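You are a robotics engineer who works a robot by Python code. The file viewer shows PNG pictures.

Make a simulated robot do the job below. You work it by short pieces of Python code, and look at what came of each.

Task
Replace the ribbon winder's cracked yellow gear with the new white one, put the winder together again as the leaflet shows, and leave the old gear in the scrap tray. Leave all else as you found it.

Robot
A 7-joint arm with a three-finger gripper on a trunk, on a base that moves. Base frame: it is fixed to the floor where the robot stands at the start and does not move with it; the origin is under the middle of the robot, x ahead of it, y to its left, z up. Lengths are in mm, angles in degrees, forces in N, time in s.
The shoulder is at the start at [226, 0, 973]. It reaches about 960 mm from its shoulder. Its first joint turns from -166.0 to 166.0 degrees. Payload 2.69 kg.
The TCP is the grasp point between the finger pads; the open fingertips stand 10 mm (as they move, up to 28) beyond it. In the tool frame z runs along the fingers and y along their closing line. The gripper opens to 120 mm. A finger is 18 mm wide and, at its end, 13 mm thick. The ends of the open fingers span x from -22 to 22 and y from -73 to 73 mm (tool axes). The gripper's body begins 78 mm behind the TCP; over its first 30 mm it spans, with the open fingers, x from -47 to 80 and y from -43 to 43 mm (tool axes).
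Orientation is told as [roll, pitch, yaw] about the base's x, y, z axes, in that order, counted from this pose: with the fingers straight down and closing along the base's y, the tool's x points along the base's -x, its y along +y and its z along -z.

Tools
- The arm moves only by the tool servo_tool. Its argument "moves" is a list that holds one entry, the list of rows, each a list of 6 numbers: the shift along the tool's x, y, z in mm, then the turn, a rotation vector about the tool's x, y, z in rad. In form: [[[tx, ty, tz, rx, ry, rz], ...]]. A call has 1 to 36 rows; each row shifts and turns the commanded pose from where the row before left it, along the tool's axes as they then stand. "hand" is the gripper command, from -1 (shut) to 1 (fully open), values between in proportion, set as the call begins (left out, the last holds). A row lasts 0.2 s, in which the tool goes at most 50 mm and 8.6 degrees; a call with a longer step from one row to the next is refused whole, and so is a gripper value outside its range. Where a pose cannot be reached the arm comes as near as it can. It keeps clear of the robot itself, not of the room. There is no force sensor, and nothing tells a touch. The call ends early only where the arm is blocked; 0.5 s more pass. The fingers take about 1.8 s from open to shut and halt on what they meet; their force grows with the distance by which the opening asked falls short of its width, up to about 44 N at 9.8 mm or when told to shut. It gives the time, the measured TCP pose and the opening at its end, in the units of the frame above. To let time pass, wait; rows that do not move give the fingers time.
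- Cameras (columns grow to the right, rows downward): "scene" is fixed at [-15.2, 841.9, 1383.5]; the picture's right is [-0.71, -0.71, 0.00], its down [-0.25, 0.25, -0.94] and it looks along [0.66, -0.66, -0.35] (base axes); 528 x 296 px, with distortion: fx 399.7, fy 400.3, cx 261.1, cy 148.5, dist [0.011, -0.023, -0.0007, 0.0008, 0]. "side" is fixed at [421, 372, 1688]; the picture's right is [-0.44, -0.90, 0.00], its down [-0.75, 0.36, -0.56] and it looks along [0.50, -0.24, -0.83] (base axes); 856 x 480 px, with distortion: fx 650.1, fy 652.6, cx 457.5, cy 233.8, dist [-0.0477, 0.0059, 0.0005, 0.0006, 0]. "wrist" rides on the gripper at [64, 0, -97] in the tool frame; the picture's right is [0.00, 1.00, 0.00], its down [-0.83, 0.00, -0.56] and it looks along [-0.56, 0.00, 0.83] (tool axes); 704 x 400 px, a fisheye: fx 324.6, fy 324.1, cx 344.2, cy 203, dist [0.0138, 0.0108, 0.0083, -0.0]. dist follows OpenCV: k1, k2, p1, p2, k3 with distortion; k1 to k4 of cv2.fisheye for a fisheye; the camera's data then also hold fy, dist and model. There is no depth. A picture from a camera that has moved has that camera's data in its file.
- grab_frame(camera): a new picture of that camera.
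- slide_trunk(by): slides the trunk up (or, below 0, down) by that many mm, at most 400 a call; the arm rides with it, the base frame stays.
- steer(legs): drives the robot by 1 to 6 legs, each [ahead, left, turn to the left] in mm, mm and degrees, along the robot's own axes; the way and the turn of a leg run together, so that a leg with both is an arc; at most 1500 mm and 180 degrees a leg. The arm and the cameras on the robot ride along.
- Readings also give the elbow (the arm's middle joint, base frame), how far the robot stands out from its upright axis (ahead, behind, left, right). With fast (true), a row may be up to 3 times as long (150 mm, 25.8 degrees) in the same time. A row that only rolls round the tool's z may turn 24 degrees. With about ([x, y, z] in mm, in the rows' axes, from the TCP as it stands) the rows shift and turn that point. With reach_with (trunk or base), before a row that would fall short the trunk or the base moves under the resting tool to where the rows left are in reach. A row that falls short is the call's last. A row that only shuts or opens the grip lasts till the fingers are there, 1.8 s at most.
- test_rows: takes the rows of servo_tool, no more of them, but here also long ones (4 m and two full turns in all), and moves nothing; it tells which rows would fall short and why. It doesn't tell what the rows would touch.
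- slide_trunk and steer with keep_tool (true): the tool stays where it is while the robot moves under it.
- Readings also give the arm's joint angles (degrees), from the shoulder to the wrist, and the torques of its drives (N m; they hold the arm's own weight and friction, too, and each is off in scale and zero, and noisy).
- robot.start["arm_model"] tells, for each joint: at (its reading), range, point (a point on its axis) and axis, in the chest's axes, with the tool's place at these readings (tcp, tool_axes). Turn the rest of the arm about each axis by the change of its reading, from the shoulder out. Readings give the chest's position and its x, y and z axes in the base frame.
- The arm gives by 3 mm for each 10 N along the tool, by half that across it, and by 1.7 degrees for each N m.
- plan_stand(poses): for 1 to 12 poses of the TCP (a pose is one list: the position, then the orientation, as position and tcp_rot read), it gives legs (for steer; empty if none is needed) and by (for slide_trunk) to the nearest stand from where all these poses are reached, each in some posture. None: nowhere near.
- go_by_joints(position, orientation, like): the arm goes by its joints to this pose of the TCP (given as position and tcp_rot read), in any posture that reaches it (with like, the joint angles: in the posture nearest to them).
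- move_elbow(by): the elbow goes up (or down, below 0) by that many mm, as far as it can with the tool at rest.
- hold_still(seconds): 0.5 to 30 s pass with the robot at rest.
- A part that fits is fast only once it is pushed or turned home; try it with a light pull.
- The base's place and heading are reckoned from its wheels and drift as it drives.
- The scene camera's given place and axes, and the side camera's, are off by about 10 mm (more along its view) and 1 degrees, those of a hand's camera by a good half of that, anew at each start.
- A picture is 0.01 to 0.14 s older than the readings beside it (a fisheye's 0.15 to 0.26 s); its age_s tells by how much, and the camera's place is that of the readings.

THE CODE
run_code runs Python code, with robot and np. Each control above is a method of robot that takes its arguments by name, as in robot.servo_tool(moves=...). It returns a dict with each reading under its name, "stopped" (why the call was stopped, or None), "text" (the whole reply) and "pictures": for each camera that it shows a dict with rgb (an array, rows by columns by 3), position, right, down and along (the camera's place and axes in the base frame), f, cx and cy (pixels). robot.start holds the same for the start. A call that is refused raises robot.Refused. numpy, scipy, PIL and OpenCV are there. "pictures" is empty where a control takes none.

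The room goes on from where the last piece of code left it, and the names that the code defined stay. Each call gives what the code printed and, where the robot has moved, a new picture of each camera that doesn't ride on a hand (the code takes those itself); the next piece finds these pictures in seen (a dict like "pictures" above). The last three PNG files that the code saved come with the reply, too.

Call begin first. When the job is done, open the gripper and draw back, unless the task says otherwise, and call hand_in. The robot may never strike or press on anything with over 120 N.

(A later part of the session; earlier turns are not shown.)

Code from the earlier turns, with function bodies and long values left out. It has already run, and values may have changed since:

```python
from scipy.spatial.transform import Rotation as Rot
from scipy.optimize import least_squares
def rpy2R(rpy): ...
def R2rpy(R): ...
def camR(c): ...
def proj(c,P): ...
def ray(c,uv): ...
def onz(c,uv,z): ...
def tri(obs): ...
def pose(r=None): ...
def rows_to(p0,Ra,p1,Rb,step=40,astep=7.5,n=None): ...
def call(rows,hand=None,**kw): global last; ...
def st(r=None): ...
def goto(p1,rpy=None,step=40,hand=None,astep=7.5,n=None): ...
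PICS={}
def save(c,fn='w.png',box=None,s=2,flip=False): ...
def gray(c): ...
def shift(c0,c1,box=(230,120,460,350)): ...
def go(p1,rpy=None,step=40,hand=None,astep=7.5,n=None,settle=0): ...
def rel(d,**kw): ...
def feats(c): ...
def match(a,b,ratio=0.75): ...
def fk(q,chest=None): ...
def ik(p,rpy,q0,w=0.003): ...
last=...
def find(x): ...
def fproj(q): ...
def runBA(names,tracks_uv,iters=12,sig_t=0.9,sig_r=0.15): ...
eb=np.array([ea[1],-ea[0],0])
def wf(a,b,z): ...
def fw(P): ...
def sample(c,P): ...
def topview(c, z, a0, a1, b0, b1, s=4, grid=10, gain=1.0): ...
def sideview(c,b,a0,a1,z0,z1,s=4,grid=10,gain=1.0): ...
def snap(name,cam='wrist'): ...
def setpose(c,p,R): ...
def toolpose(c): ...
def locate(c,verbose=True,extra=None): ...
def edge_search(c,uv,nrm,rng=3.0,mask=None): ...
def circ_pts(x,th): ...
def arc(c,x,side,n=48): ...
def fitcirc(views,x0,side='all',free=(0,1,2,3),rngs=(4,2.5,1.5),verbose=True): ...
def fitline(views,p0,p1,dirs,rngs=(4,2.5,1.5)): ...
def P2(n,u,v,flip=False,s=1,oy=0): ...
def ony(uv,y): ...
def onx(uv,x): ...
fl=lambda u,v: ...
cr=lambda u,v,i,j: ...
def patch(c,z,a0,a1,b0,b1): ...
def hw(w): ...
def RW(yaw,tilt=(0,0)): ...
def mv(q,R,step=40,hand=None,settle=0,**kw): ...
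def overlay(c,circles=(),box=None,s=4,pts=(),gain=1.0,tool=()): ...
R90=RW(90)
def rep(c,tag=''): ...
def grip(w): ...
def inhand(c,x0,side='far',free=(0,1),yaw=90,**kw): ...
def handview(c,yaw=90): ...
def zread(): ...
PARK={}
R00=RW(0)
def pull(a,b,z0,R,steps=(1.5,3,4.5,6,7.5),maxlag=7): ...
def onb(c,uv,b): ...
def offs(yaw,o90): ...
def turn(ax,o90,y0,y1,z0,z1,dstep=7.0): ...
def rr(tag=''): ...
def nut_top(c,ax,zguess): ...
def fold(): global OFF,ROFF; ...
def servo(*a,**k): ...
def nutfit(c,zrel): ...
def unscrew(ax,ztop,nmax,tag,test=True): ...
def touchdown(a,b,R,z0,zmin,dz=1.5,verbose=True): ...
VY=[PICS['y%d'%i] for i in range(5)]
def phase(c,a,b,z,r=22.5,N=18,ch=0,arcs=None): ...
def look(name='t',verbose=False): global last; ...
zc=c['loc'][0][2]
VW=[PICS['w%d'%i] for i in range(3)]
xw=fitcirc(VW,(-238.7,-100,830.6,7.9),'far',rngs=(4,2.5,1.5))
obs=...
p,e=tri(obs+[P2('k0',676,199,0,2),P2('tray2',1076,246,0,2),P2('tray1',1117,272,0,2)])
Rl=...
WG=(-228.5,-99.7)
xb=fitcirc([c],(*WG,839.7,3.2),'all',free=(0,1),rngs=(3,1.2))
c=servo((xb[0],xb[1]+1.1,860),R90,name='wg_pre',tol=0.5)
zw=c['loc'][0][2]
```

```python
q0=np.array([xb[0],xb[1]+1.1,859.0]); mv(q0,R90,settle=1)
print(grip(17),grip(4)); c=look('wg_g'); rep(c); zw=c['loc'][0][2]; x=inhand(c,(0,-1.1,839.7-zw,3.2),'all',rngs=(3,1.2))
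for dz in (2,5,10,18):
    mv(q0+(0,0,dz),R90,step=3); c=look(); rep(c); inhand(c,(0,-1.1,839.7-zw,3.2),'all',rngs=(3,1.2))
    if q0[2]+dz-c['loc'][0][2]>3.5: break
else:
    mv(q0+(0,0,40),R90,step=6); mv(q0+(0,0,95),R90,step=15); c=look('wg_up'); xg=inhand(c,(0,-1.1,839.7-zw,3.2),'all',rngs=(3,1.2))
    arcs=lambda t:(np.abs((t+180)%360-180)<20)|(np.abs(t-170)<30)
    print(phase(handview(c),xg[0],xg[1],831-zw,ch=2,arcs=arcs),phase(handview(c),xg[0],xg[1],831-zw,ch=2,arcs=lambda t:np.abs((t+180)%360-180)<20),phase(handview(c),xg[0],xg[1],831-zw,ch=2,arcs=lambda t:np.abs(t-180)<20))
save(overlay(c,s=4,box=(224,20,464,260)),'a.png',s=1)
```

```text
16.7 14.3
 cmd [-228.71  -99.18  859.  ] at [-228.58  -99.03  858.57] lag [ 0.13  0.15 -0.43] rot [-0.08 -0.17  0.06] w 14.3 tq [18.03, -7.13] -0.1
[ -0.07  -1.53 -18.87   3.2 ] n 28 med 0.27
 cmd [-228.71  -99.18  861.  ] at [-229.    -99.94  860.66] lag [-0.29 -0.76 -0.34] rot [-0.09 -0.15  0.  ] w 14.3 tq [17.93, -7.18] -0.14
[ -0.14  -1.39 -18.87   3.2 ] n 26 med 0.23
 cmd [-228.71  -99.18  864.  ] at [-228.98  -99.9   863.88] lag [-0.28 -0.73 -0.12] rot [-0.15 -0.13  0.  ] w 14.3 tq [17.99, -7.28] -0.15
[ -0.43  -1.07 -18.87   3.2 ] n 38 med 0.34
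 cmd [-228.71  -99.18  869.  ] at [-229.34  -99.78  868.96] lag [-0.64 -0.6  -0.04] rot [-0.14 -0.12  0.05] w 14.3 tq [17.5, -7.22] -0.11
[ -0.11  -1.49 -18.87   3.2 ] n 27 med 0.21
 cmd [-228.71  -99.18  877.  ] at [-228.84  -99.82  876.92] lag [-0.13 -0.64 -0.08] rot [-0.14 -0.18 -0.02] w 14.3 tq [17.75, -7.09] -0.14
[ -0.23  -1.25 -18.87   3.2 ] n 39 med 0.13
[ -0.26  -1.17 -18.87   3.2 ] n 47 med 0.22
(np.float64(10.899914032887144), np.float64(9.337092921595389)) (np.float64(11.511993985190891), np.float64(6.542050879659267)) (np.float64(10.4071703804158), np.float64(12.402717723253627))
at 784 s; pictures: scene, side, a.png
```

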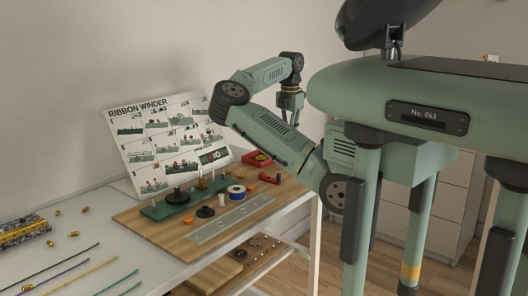

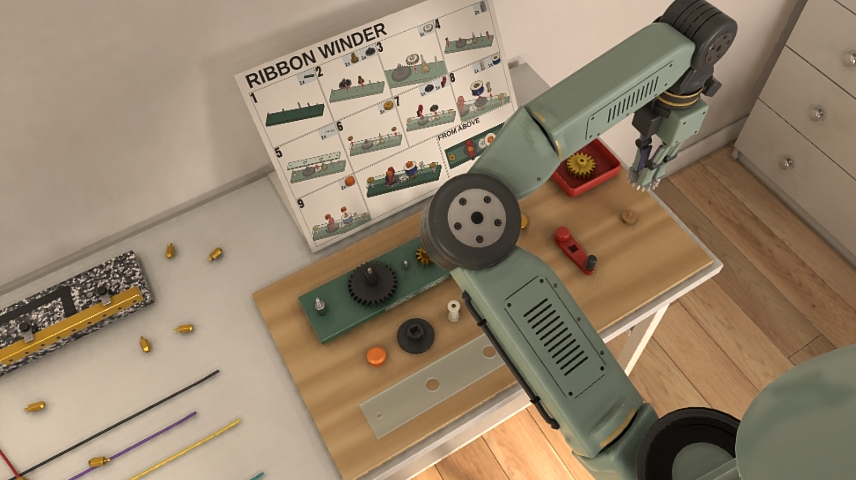

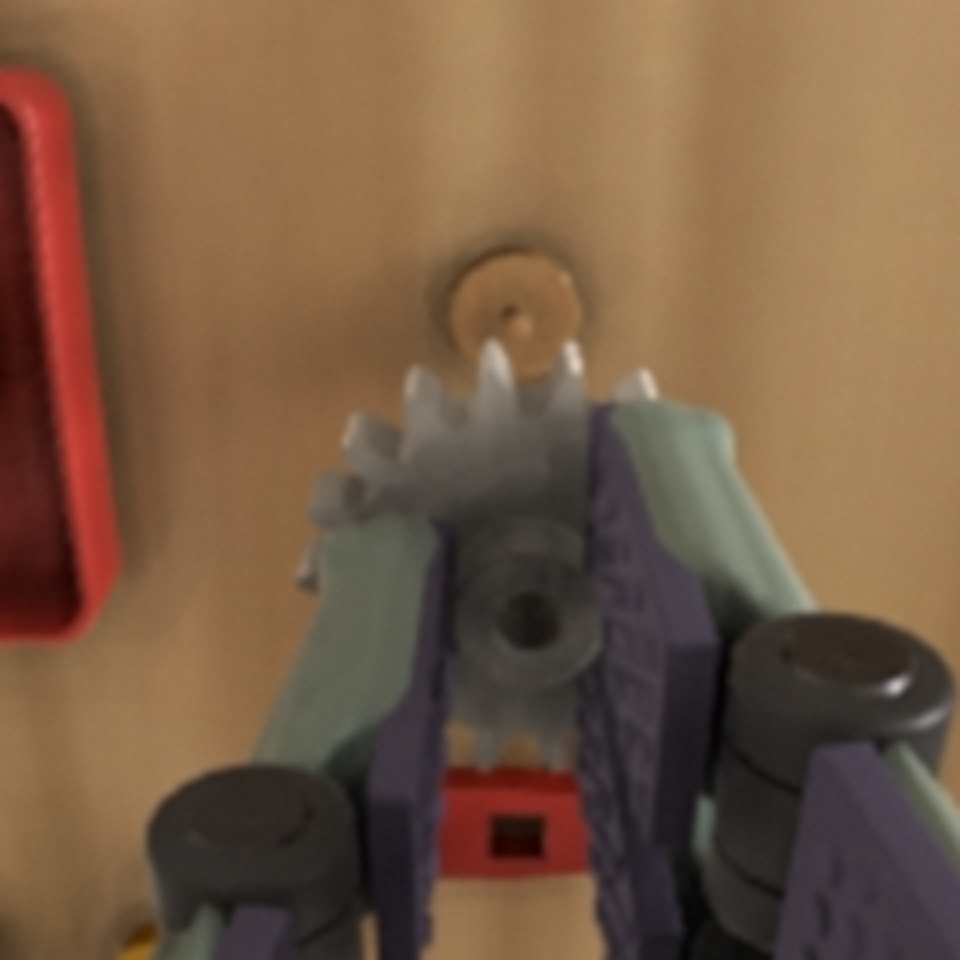

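```python
def blob(c,q,rad=3.2,ch=2):
    uv=proj(c,wf(*q))[0]; yy,xx=np.mgrid[int(uv[1])-9:int(uv[1])+10,int(uv[0])-9:int(uv[0])+10]
    for i in range(3):
        m=np.hypot(xx-uv[0],yy-uv[1])<rad*324/np.linalg.norm(c['position']-wf(*q)); v=c['rgb'][yy,xx,ch].astype(float); w=np.clip(v-0.6*v[m].max(),0,None)*m
        uv=np.array([(w*xx).sum(),(w*yy).sum()])/w.sum()
    return uv
p,e=tri([(c,blob(c,(134.25,-0.1,846.5))) for c in VY]); print('pin top',fw(p),e); PG=fw(p)
Rg=RW(90.6); og=np.array([-0.26,-1.17])
tg=np.array([134.28,-0.13])-og
mv((tg[0]-100,tg[1],955),Rg,step=30); mv((*tg,955),Rg,step=30); c=servo((*tg,905),Rg,tol=0.6); inhand(c,(*og,-18.87,3.2),'all',rngs=(2,1.2))
mv((*tg,892),Rg,step=6); c=servo((*tg,889),Rg,tol=0.25,n=12,name='wg_hover'); inhand(c,(*og,-18.87,3.2),'all',rngs=(2,1.2))
save(overlay(c,s=4,box=(224,20,464,280)),'a.png',s=1)
```

```text
pin top [134.21  -0.21 847.15] [array([-0.,  0.]), array([0.3, 0.4]), array([-0.1, -0.1]), array([-0.1, -0.1]), array([-0.4,  0.2])]
servo it 0 at [134.69   1.14 905.3 ] rot err [ 0.01 -0.2   0.05] OFF [0. 0. 0.] [0. 0. 0.]
[ -0.23  -1.05 -18.87   3.2 ] n 48 med 0.16
servo it 1 at [134.59   1.2  889.02] rot err [ 0.02 -0.16  0.07] OFF [ 0.23 -0.24 -0.03] [-0.01 -0.05  0.02]
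[ -0.27  -1.12 -18.87   3.2 ] n 47 med 0.12
at 793 s; pictures: scene, side, a.png
```

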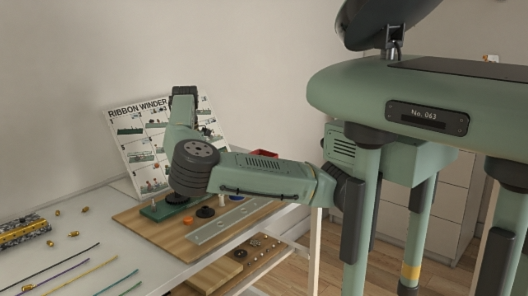

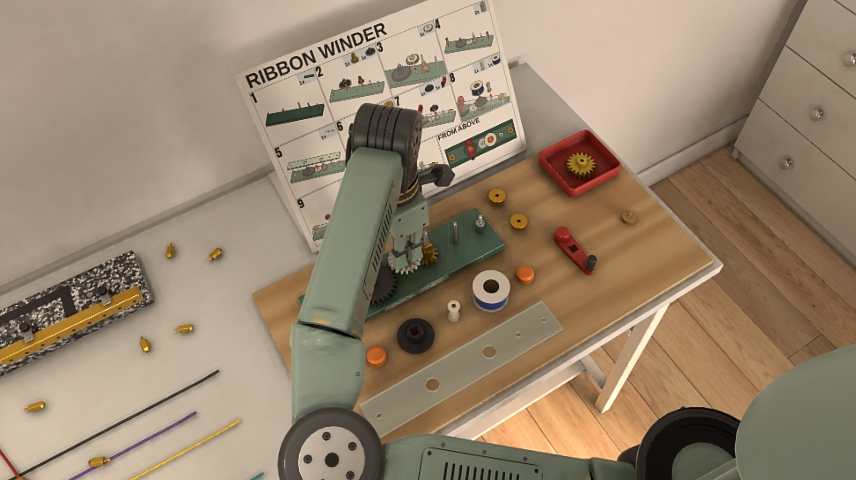

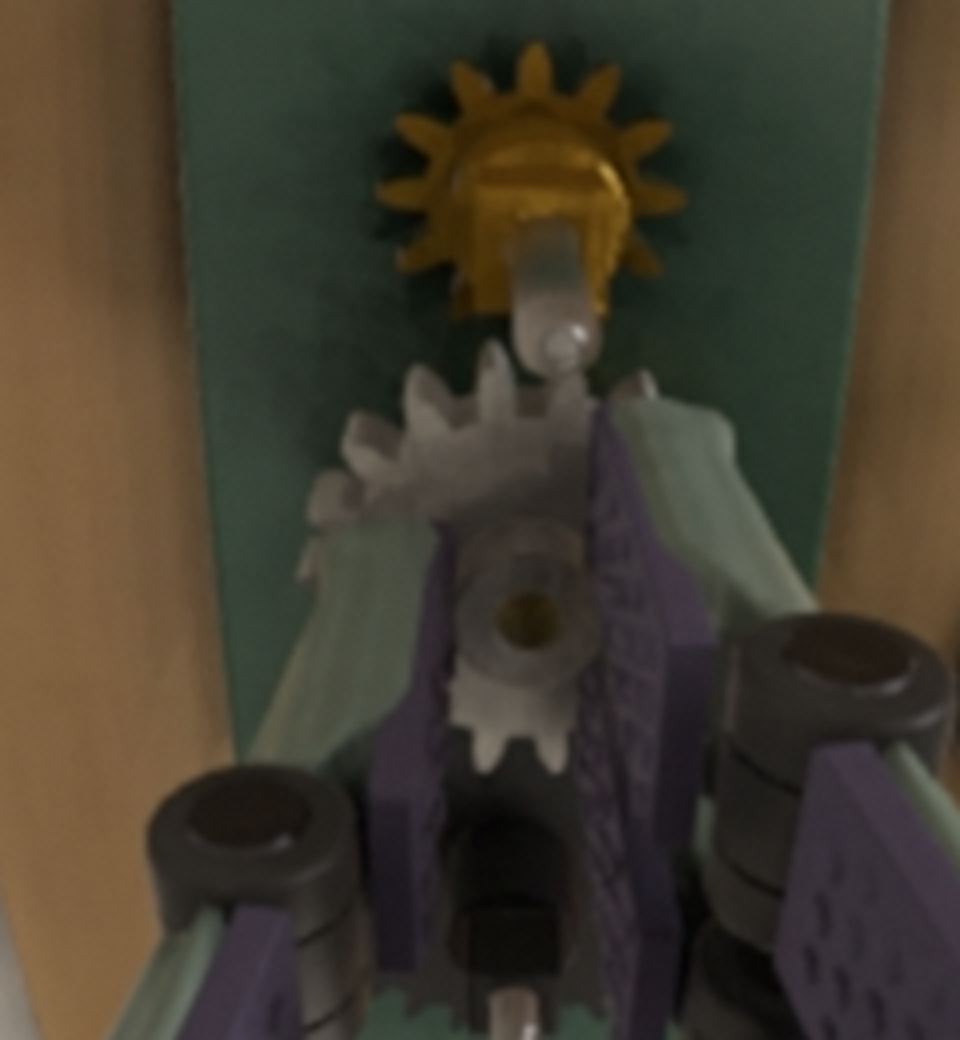

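```python
def descend(ab,R,zs,maxlag=2.2):
    for z in zs:
        mv((*ab,z),R,step=3); c=look(); rep(c)
        if c['loc'][0][2]-z>maxlag: print('resistance'); return False,c
    return True,c
ok,c=descend(tg,Rg,[887,885,883,880,878,876,873,870,867.5,865.5,864.3])
inhand(c,(*og,-18.87,3.2),'all',rngs=(2,1.2))
save(overlay(c,s=4,box=(224,20,464,280)),'a.png',s=1)
```

```text
cmd [134.54   1.04 887.  ] at [134.58   1.18 887.5 ] lag [0.04 0.14 0.5 ] rot [-0.04  0.18 -0.08] w 14.3 tq [19.06, -7.26] -0.07
 cmd [134.54   1.04 885.  ] at [134.16   0.76 884.61] lag [-0.38 -0.28 -0.39] rot [ 0.    0.13 -0.07] w 14.3 tq [18.97, -7.46] -0.09
 cmd [134.54   1.04 883.  ] at [133.92   0.76 882.58] lag [-0.62 -0.28 -0.42] rot [ 0.01  0.14 -0.01] w 14.3 tq [19.23, -7.21] -0.13
 cmd [134.54   1.04 880.  ] at [134.07   0.74 879.38] lag [-0.47 -0.3  -0.62] rot [ 0.02  0.15 -0.06] w 14.3 tq [18.97, -7.4] -0.12
 cmd [134.54   1.04 878.  ] at [134.16   0.69 877.92] lag [-0.38 -0.35 -0.08] rot [-0.03  0.12 -0.08] w 14.3 tq [19.13, -7.08] -0.11
 cmd [134.54   1.04 876.  ] at [134.05   0.81 875.78] lag [-0.49 -0.23 -0.22] rot [ 0.06  0.17 -0.04] w 14.3 tq [18.91, -7.39] -0.09
 cmd [134.54   1.04 873.  ] at [133.91   0.7  872.73] lag [-0.63 -0.34 -0.27] rot [ 0.    0.13 -0.01] w 14.3 tq [19.37, -7.35] -0.11
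 cmd [134.54   1.04 870.  ] at [134.01   0.79 869.49] lag [-0.53 -0.25 -0.51] rot [ 0.01  0.11 -0.03] w 14.3 tq [18.95, -7.37] -0.15
 cmd [134.54   1.04 867.5 ] at [133.98   0.76 867.1 ] lag [-0.56 -0.28 -0.4 ] rot [-0.01  0.13 -0.05] w 14.3 tq [18.91, -7.44] -0.11
 cmd [134.54   1.04 865.5 ] at [134.02   0.76 866.82] lag [-0.52 -0.28  1.32] rot [-0.03  0.06 -0.05] w 14.3 tq [17.97, -6.34] -0.07
 cmd [134.54   1.04 864.3 ] at [134.05   0.76 866.91] lag [-0.49 -0.28  2.61] rot [-0.02  0.06 -0.06] w 14.3 tq [17.3, -5.82] -0.1
resistance
[ -0.25  -1.08 -18.87   3.2 ] n 41 med 0.16
at 804 s; pictures: scene, side, a.png
```

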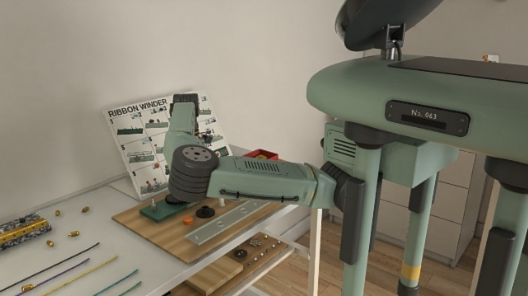

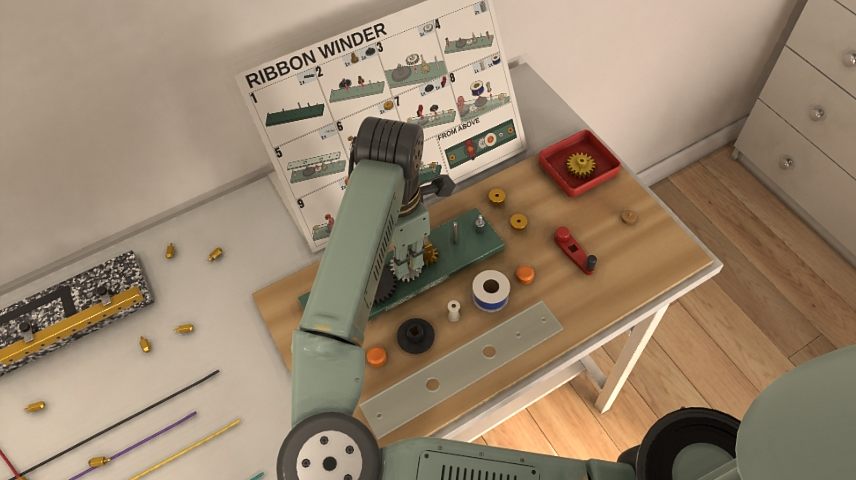

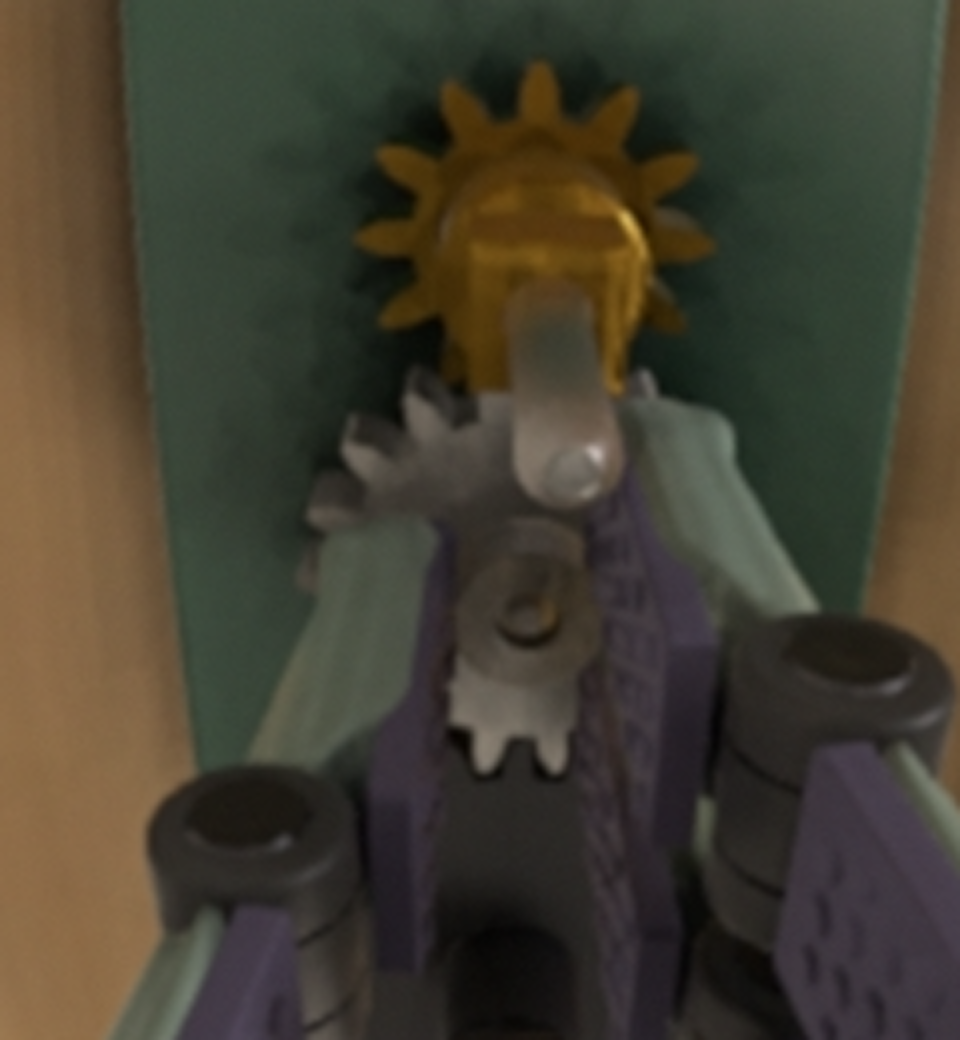

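```python
mv((*tg,866.8),Rg); grip(17); grip(28); mv((*tg,890),Rg,step=8); mv((135,0,935),R90,hand=1)
for i,(q,R) in enumerate([((135,0,925),R90),((185,0,925),R90),((135,0,925),R00),((135,45,925),R00),((100,0,925),RW(45))]):
    mv(q,R); look('z%d'%i)
mv((135,0,945),R90)
VZ=[PICS['z%d'%i] for i in range(5)]
print('hub',end=' '); fitcirc(VZ,(134.3,0.1,847,8),'far',rngs=(2.5,1.5)); print('bore',end=' '); fitcirc(VZ,(134.3,0.1,847,3.3),'far',rngs=(1.5,1.2))
for c in VZ: print(phase(c,134.25,-0.1,838.3,ch=2),phase(c,96.4,0.1,838.3,15.5,12))
save(np.vstack([np.hstack([topview(PICS[n],838,75,185,-40,40,s=6.5,grid=5,gain=1.1) for n in L]) for L in (('z0','z1'),('z2','z3'))]),'a.png',s=1)
```

```text
hub [134.53  -0.51 846.65   7.94] n 120 med 0.23
bore [134.42  -0.3  847.02   3.15] n 120 med 0.2
(np.float64(9.751824719383686), np.float64(32.68914044456858)) (np.float64(0.421499044149881), np.float64(14.94353424806813))
(np.float64(9.797696752668768), np.float64(31.545794318934462)) (np.float64(0.0), np.float64(0.0))
(np.float64(10.14778648853338), np.float64(29.366158187532744)) (np.float64(0.21269983300921), np.float64(13.553135126210325))
(np.float64(10.005718221190158), np.float64(34.339500107220395)) (np.float64(0.3899003119532523), np.float64(21.94540253685658))
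(np.float64(9.85746771603906), np.float64(23.639024740594895)) (np.float64(29.927029471849377), np.float64(11.548478479940796))
at 820 s; pictures: scene, side, a.png
```

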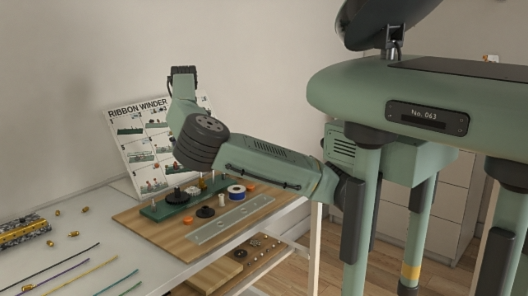

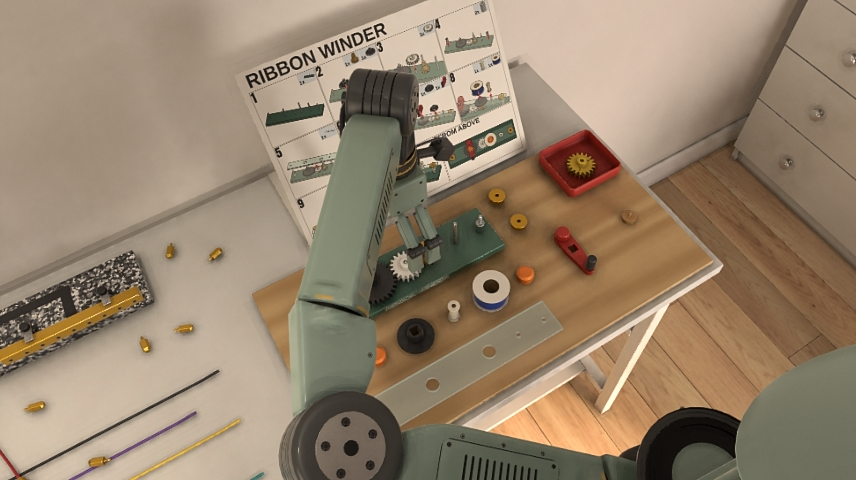

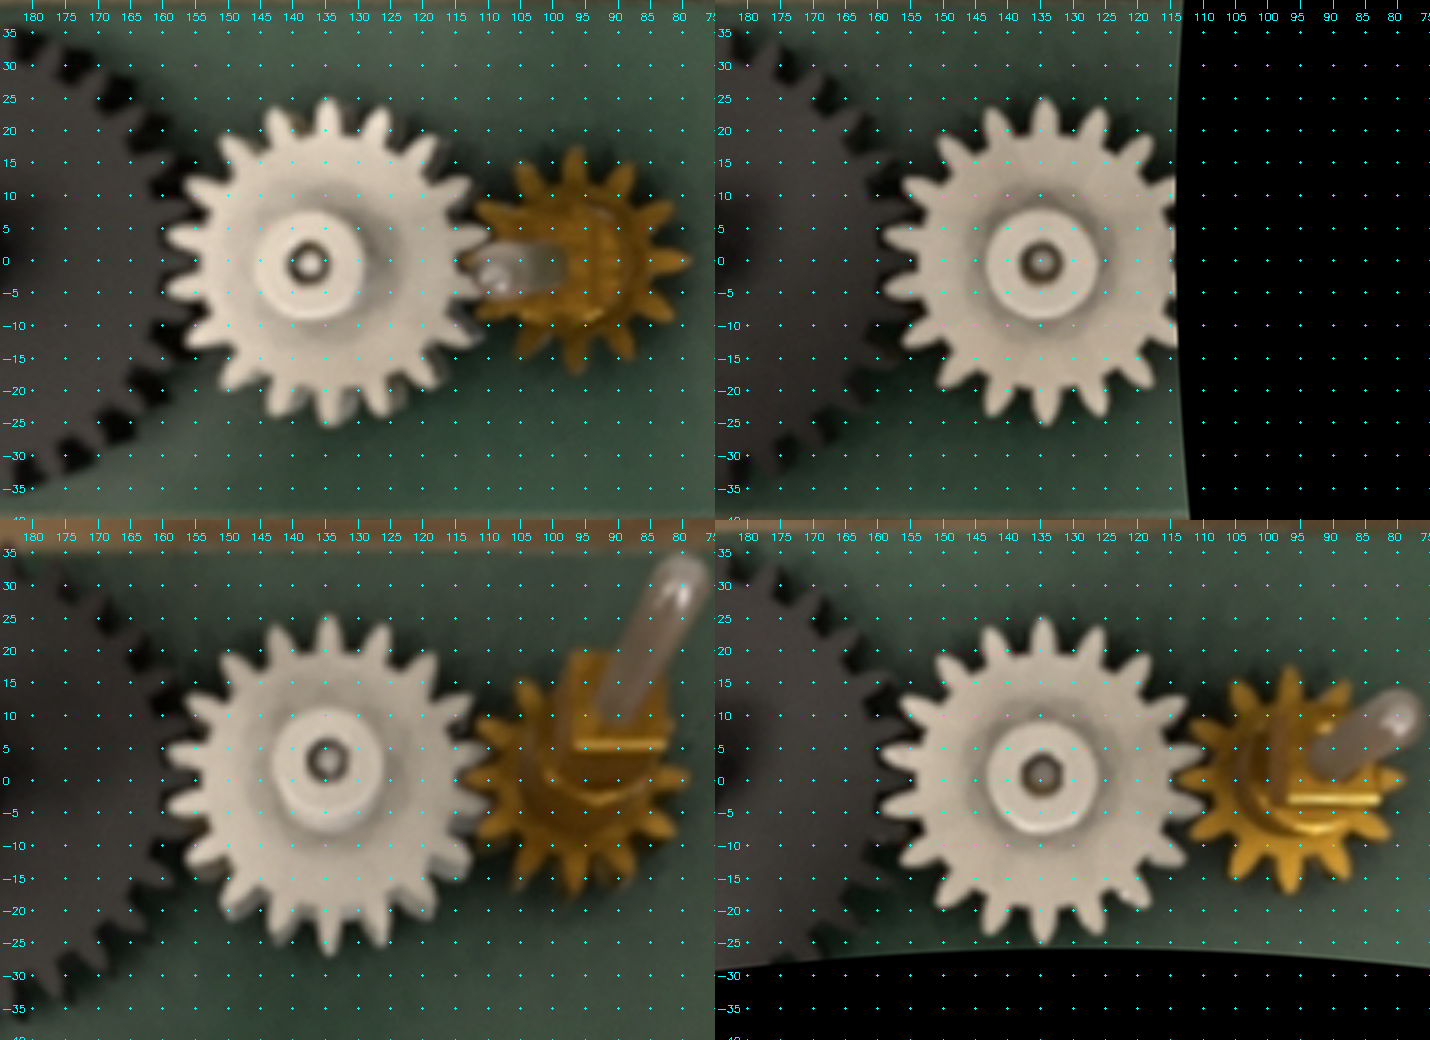

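```python
def fitline2(c,p0,p1,d,rngs=(3,1.5)):
    "offset of a line along d, at both its ends"
    p0=np.array(p0,float); p1=np.array(p1,float); d=np.array(d,float); x=np.zeros(2); t=np.linspace(0,1,40)
    def pts(x,t): Q=p0+np.outer(t,p1-p0)+np.outer(x[0]*(1-t)+x[1]*t,d); return wf(Q[:,0],Q[:,1],Q[:,2])
    for rng in rngs:
        uv=proj(c,pts(x,t)); tg=proj(c,pts(x,t+0.001))-uv; nr=np.c_[tg[:,1],-tg[:,0]]; nr/=np.linalg.norm(nr,axis=1)[:,None]
        e,ok,_=edge_search(c,uv,nr,rng)
        x=least_squares(lambda x:((proj(c,pts(x,t[ok]))-e[ok])*nr[ok]).sum(1),x,loss='cauchy',f_scale=0.3).x
    return x
def plate_in(c,zt=-22.1):
    h=handview(c)
    h1=fitcirc([h],(-41.6,-0.2,zt,9.3),'near',free=(0,1),rngs=(3,1.5),verbose=False); h2=fitcirc([h],(53.4,-0.2,zt,9.3),'near',free=(0,1),rngs=(3,1.5),verbose=False)
    e1=fitline2(h,(-65,27.1,zt),(150,27.1,zt),(0,1,0),rngs=(2.5,1.2)); e2=fitline2(h,(-65,-27.1,zt),(150,-27.1,zt),(0,1,0),rngs=(2.5,1.2)); e3=fitline2(h,(156,-22,zt),(156,22,zt),(1,0,0),rngs=(3,1.2))
    print('h1',h1[:2],'h2',h2[:2],'edge+',e1,'edge-',e2,'end',e3); return h1,h2,e1,e2,e3
for n in ('plate_g','plate_897','plate_945','plate_down','plate_rel'): print(n,end=' '); plate_in(PICS[n])
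pp=PARK['plate']; mv((pp[0],pp[1],945),R90,hand=hw(66)); mv((pp[0],pp[1],860),R90,step=20); c=servo((pp[0],pp[1],850),R90,tol=0.8); plate_in(c,816.6-c['loc'][0][2])
c=servo((pp[0],pp[1],839),R90,tol=0.8,name='plate_pre2'); plate_in(c,816.6-c['loc'][0][2]); save(c,'a.png')
```

```text
plate_g h1 [-42.05  -0.01] h2 [53.66 -0.1 ] edge+ [-0.01  0.29] edge- [-0.49  0.11] end [0.39 0.4 ]
plate_897 h1 [-42.01   0.08] h2 [53.52 -0.05] edge+ [-0.01  0.23] edge- [-0.51  0.25] end [0.26 0.32]
plate_945 h1 [-42.06  -0.14] h2 [53.53 -0.16] edge+ [-0.04  0.09] edge- [-0.46  0.22] end [0.22 0.38]
plate_down h1 [-42.07  -0.11] h2 [53.38 -0.07] edge+ [-0.07  0.3 ] edge- [-0.5   0.07] end [0.43 0.47]
plate_rel h1 [-42.08  -0.13] h2 [53.36 -0.08] edge+ [-0.07  0.31] edge- [-0.48  0.06] end [0.56 0.32]
servo it 2 at [ 138.29 -177.73  849.8 ] rot err [ 0.31  0.06 -0.22] OFF [0.04 0.71 0.09] [ 0.18  0.01 -0.16]
h1 [-42.22   0.34] h2 [53.2   0.61] edge+ [0.09 1.44] edge- [0.03 0.9 ] end [1.75 1.03]
servo it 0 at [ 138.03 -178.26  839.2 ] rot err [0.02 0.17 0.14] OFF [0. 0. 0.] [0. 0. 0.]
h1 [-42.11   0.4 ] h2 [53.71  0.18] edge+ [0.53 0.3 ] edge- [ 0.12 -0.31] end [1.26 2.04]
at 828 s; pictures: scene, side, a.png
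```

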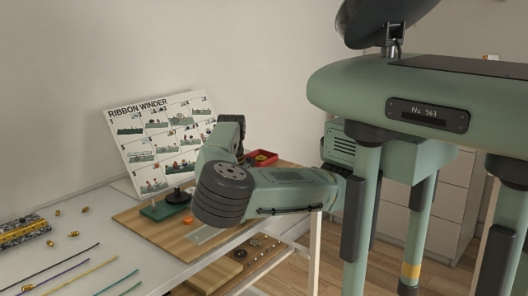

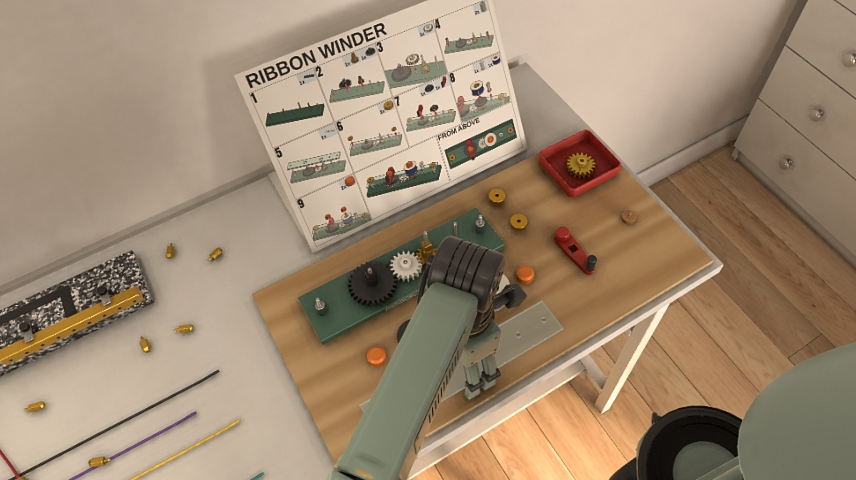

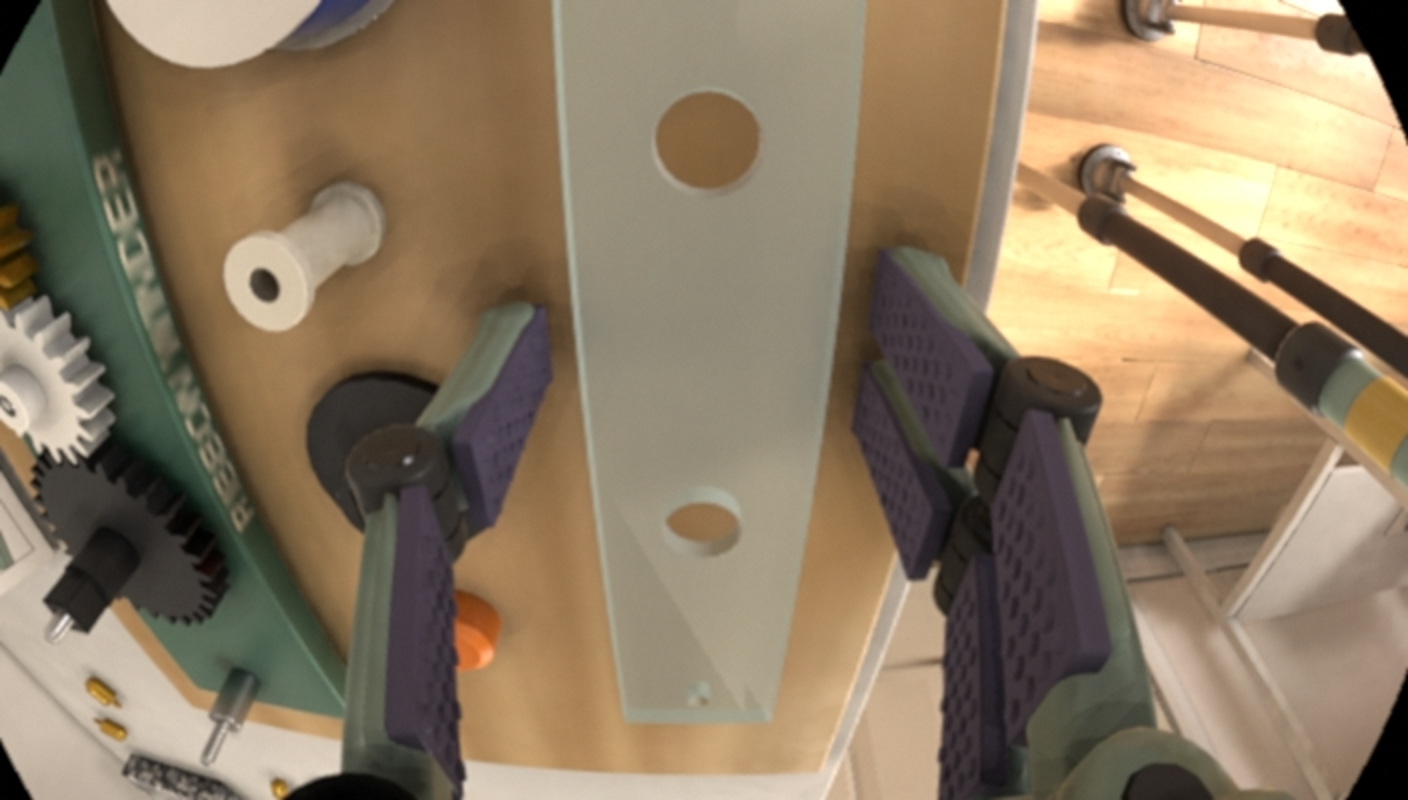

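```python
c=servo((pp[0],pp[1],838.4),R90,tol=0.5,ztol=0.35); plate_in(c)
print(grip(56),grip(42)); c=look('plate_g2'); rep(c); plate_in(c)
mv((pp[0],pp[1],845),R90,step=2); c=look(); rep(c); plate_in(c)
mv((pp[0],pp[1],950),R90,step=12); mv((138,0.3,950),R90,step=15); c=servo((138,0.3,943),R90,tol=0.5,name='plate_h'); print(last['width']); plate_in(c)
save(c,'a.png')
```

```text
servo it 1 at [ 138.52 -177.24  838.48] rot err [0.01 0.18 0.18] OFF [ 0.18  0.13 -0.38] [0.   0.06 0.05]
h1 [-42.7  -0.4] h2 [53.54 -0.64] edge+ [-0.13 -0.38] edge- [-0.9  -1.18] end [2.34 2.19]
56.8 54.0
 cmd [ 138.17 -177.53  838.4 ] at [ 138.4  -176.94  837.82] lag [ 0.23  0.58 -0.58] rot [ 0.28  0.12 -0.16] w 54.0 tq [13.36, -5.29] -0.12
h1 [-42.81  -0.  ] h2 [53.11 -0.28] edge+ [ 0.34 -0.05] edge- [-0.56 -0.36] end [-0.18 -0.54]
 cmd [ 138.17 -177.53  845.  ] at [ 138.7  -177.01  845.2 ] lag [0.53 0.52 0.2 ] rot [ 0.3   0.15 -0.17] w 54.0 tq [13.24, -5.78] -0.15
h1 [-42.84  -0.  ] h2 [53.1  -0.26] edge+ [ 0.34 -0.08] edge- [-0.59 -0.31] end [-0.04 -0.47]
servo it 1 at [138.09   0.31 942.82] rot err [0.03 0.19 0.12] OFF [-0.15  0.03 -0.33] [-0.08 -0.06  0.04]
54.0
h1 [-42.78  -0.09] h2 [53.18 -0.29] edge+ [ 0.37 -0.29] edge- [-0.53 -0.24] end [-0.56 -0.41]
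at 843 s; pictures: scene, side, a.png
```

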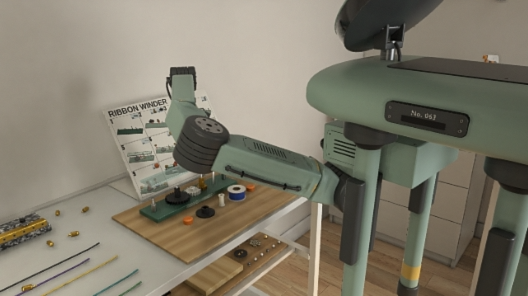

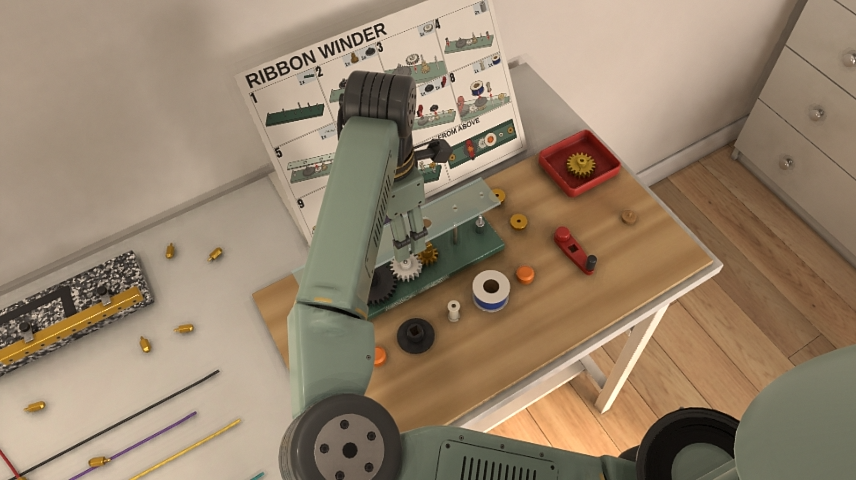

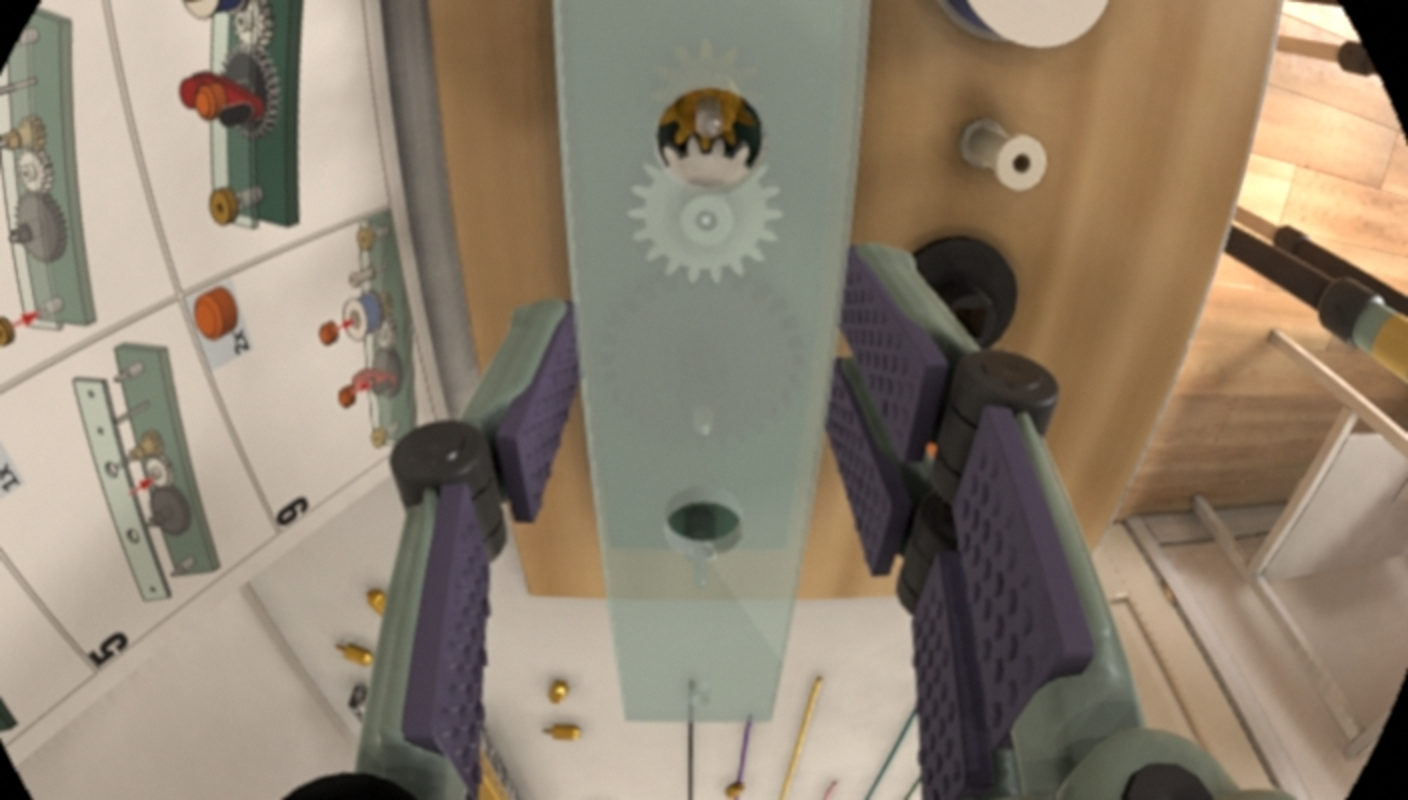

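```python
Rp=RW(89.89,(0,0)); Rp=Rot.from_rotvec(np.radians([0.2,0.08,0])).as_matrix()@Rp; tp=(138.7,0.3)
mv((*tp,930),Rp,step=6); c=servo((*tp,928),Rp,tol=0.6); mv((*tp,917),Rp,step=4); c=servo((*tp,915),Rp,tol=0.3,n=12)
ok,c=descend(tp,Rp,[912,910,908,905,901,898]); plate_in(c); save(c,'a.png')
```

```text
servo it 0 at [138.68   0.41 927.95] rot err [-0.13 -0.13  0.03] OFF [0. 0. 0.] [0. 0. 0.]
servo it 3 at [138.73   0.07 914.65] rot err [0.22 0.18 0.02] OFF [ 0.51 -0.13  0.07] [-0.12 -0.13  0.04]
 cmd [138.7   0.3 912. ] at [138.77   0.07 912.08] lag [ 0.07 -0.23  0.08] rot [-0.2  -0.22 -0.03] w 54.0 tq [18.06, -7.45] -0.08
 cmd [138.7   0.3 910. ] at [138.83   0.35 909.68] lag [ 0.13  0.05 -0.32] rot [-0.23 -0.2  -0.04] w 54.0 tq [19.08, -7.42] -0.08
 cmd [138.7   0.3 908. ] at [138.93   0.5  907.27] lag [ 0.23  0.2  -0.73] rot [-0.23 -0.21 -0.07] w 54.0 tq [18.7, -7.16] -0.09
 cmd [138.7   0.3 905. ] at [138.83   0.59 904.82] lag [ 0.13  0.29 -0.18] rot [-0.24 -0.18 -0.04] w 54.0 tq [18.65, -7.65] -0.09
 cmd [138.7   0.3 901. ] at [138.77   0.66 900.85] lag [ 0.07  0.36 -0.15] rot [-0.23 -0.18 -0.02] w 54.0 tq [18.88, -7.32] -0.09
 cmd [138.7   0.3 898. ] at [138.88   0.74 897.82] lag [ 0.18  0.44 -0.18] rot [-0.24 -0.19 -0.05] w 54.0 tq [18.82, -7.24] -0.12
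h1 [-42.71   0.2 ] h2 [53.15 -0.22] edge+ [ 0.35 -0.06] edge- [-0.57 -0.2 ] end [-0.61 -0.44]
at 858 s; pictures: scene, side, a.png
```

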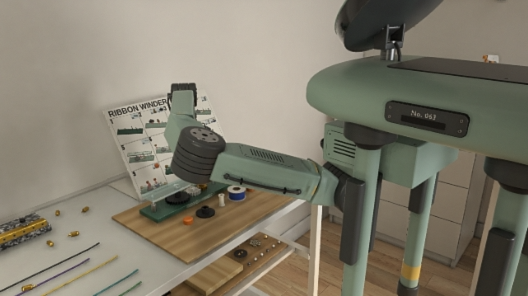

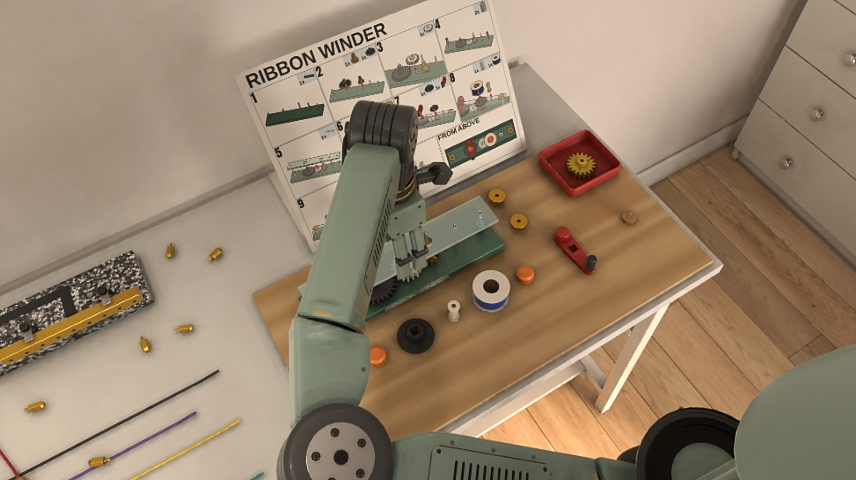

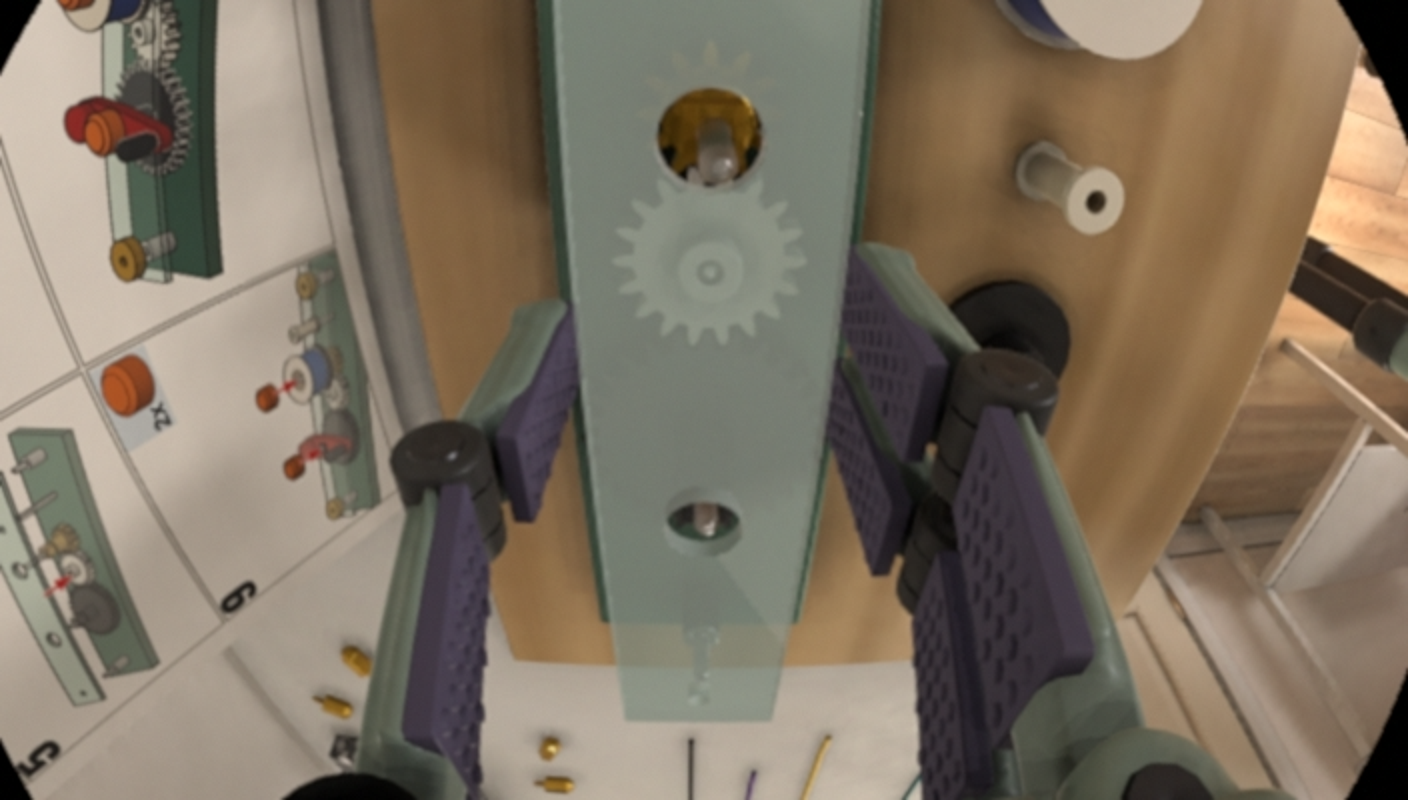

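```python
tp=(138.7,0.15)
c=servo((*tp,897),Rp,tol=0.25,n=10)
def descend(ab,R,zs,maxlag=2.2,chk=None):
    for z in zs:
        mv((*ab,z),R,step=3); c=look(); rep(c)
        if chk and not chk(c): print('check failed'); return False,c
        if c['loc'][0][2]-z>maxlag: print('resistance'); return False,c
    return True,c
def chkp(c):
    r=plate_in(c); return abs(r[4].mean()+0.5)<2.0
ok,c=descend(tp,Rp,[895,893.5,892,890,887,884,882,880,878,876.3,875],chk=chkp); save(c,'a.png')
```

```text
servo it 4 at [138.74   0.28 897.26] rot err [-0.11 -0.17  0.03] OFF [-0.12  0.21  0.22] [0.07 0.01 0.04]
 cmd [138.7    0.15 895.  ] at [138.66   0.32 894.75] lag [-0.04  0.17 -0.25] rot [ 0.14  0.15 -0.01] w 54.0 tq [19.0, -7.24] -0.09
h1 [-42.67   0.23] h2 [53.15 -0.22] edge+ [ 0.36 -0.05] edge- [-0.58 -0.14] end [-0.54 -0.45]
 cmd [138.7    0.15 893.5 ] at [138.73   0.3  893.44] lag [ 0.03  0.15 -0.06] rot [ 0.12  0.18 -0.04] w 54.0 tq [18.8, -7.39] -0.11
h1 [-42.66   0.23] h2 [53.25 -0.25] edge+ [ 0.37 -0.1 ] edge- [-0.59 -0.15] end [-0.49 -0.47]
 cmd [138.7    0.15 892.  ] at [138.77   0.38 892.  ] lag [0.07 0.23 0.  ] rot [ 0.08  0.16 -0.04] w 54.0 tq [18.9, -7.44] -0.1
h1 [-42.73   0.16] h2 [53.21 -0.26] edge+ [ 0.36 -0.05] edge- [-0.57 -0.21] end [-0.4  -0.52]
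 cmd [138.7    0.15 890.  ] at [138.73   0.43 889.84] lag [ 0.03  0.28 -0.16] rot [ 0.1   0.12 -0.03] w 54.0 tq [18.78, -7.52] -0.12
h1 [-42.74   0.17] h2 [53.29 -0.2 ] edge+ [ 0.37 -0.05] edge- [-0.58 -0.24] end [-0.43 -0.51]
 cmd [138.7    0.15 887.  ] at [138.7   0.5 887.5] lag [0.   0.35 0.5 ] rot [ 0.11  0.17 -0.02] w 54.0 tq [18.72, -7.17] -0.06
h1 [-42.77   0.11] h2 [53.31 -0.24] edge+ [ 0.35 -0.  ] edge- [-0.58 -0.22] end [-0.5  -0.49]
 cmd [138.7    0.15 884.  ] at [138.77   0.47 884.27] lag [0.07 0.32 0.27] rot [ 0.09  0.13 -0.04] w 54.0 tq [19.52, -7.62] -0.14
h1 [-42.77   0.05] h2 [53.3  -0.21] edge+ [ 0.36 -0.01] edge- [-0.58 -0.24] end [-0.53 -0.44]
 cmd [138.7    0.15 882.  ] at [138.8    0.65 882.06] lag [0.1  0.5  0.06] rot [ 0.12  0.12 -0.04] w 54.0 tq [18.69, -7.63] -0.11
h1 [-42.74   0.14] h2 [53.33 -0.2 ] edge+ [0.35 0.01] edge- [-0.56 -0.29] end [-0.47 -0.5 ]
 cmd [138.7    0.15 880.  ] at [138.71   0.7  880.12] lag [0.01 0.55 0.12] rot [ 0.1   0.13 -0.01] w 54.0 tq [18.78, -7.58] -0.12
h1 [-42.7   0.2] h2 [53.34 -0.19] edge+ [ 0.36 -0.  ] edge- [-0.58 -0.26] end [-0.54 -0.48]
 cmd [138.7    0.15 878.  ] at [138.69   0.79 878.01] lag [-0.01  0.64  0.01] rot [0.1  0.12 0.01] w 54.0 tq [18.76, -7.04] -0.13
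h1 [-42.74   0.09] h2 [53.31 -0.18] edge+ [0.35 0.01] edge- [-0.57 -0.28] end [-0.56 -0.42]
 cmd [138.7    0.15 876.3 ] at [139.57   0.2  876.57] lag [0.87 0.05 0.27] rot [ 0.05  0.11 -0.03] w 54.0 tq [19.25, -7.42] -0.13
h1 [-42.74   0.21] h2 [53.33 -0.2 ] edge+ [0.36 0.01] edge- [-0.56 -0.33] end [-0.57 -0.33]
 cmd [138.7    0.15 875.  ] at [139.43   0.09 875.81] lag [ 0.73 -0.06  0.81] rot [ 0.08  0.07 -0.03] w 54.0 tq [18.55, -6.87] -0.17
h1 [-42.75   0.13] h2 [53.37 -0.24] edge+ [0.36 0.02] edge- [-0.56 -0.31] end [-0.61 -0.38]
at 877 s; pictures: scene, side, a.png
```

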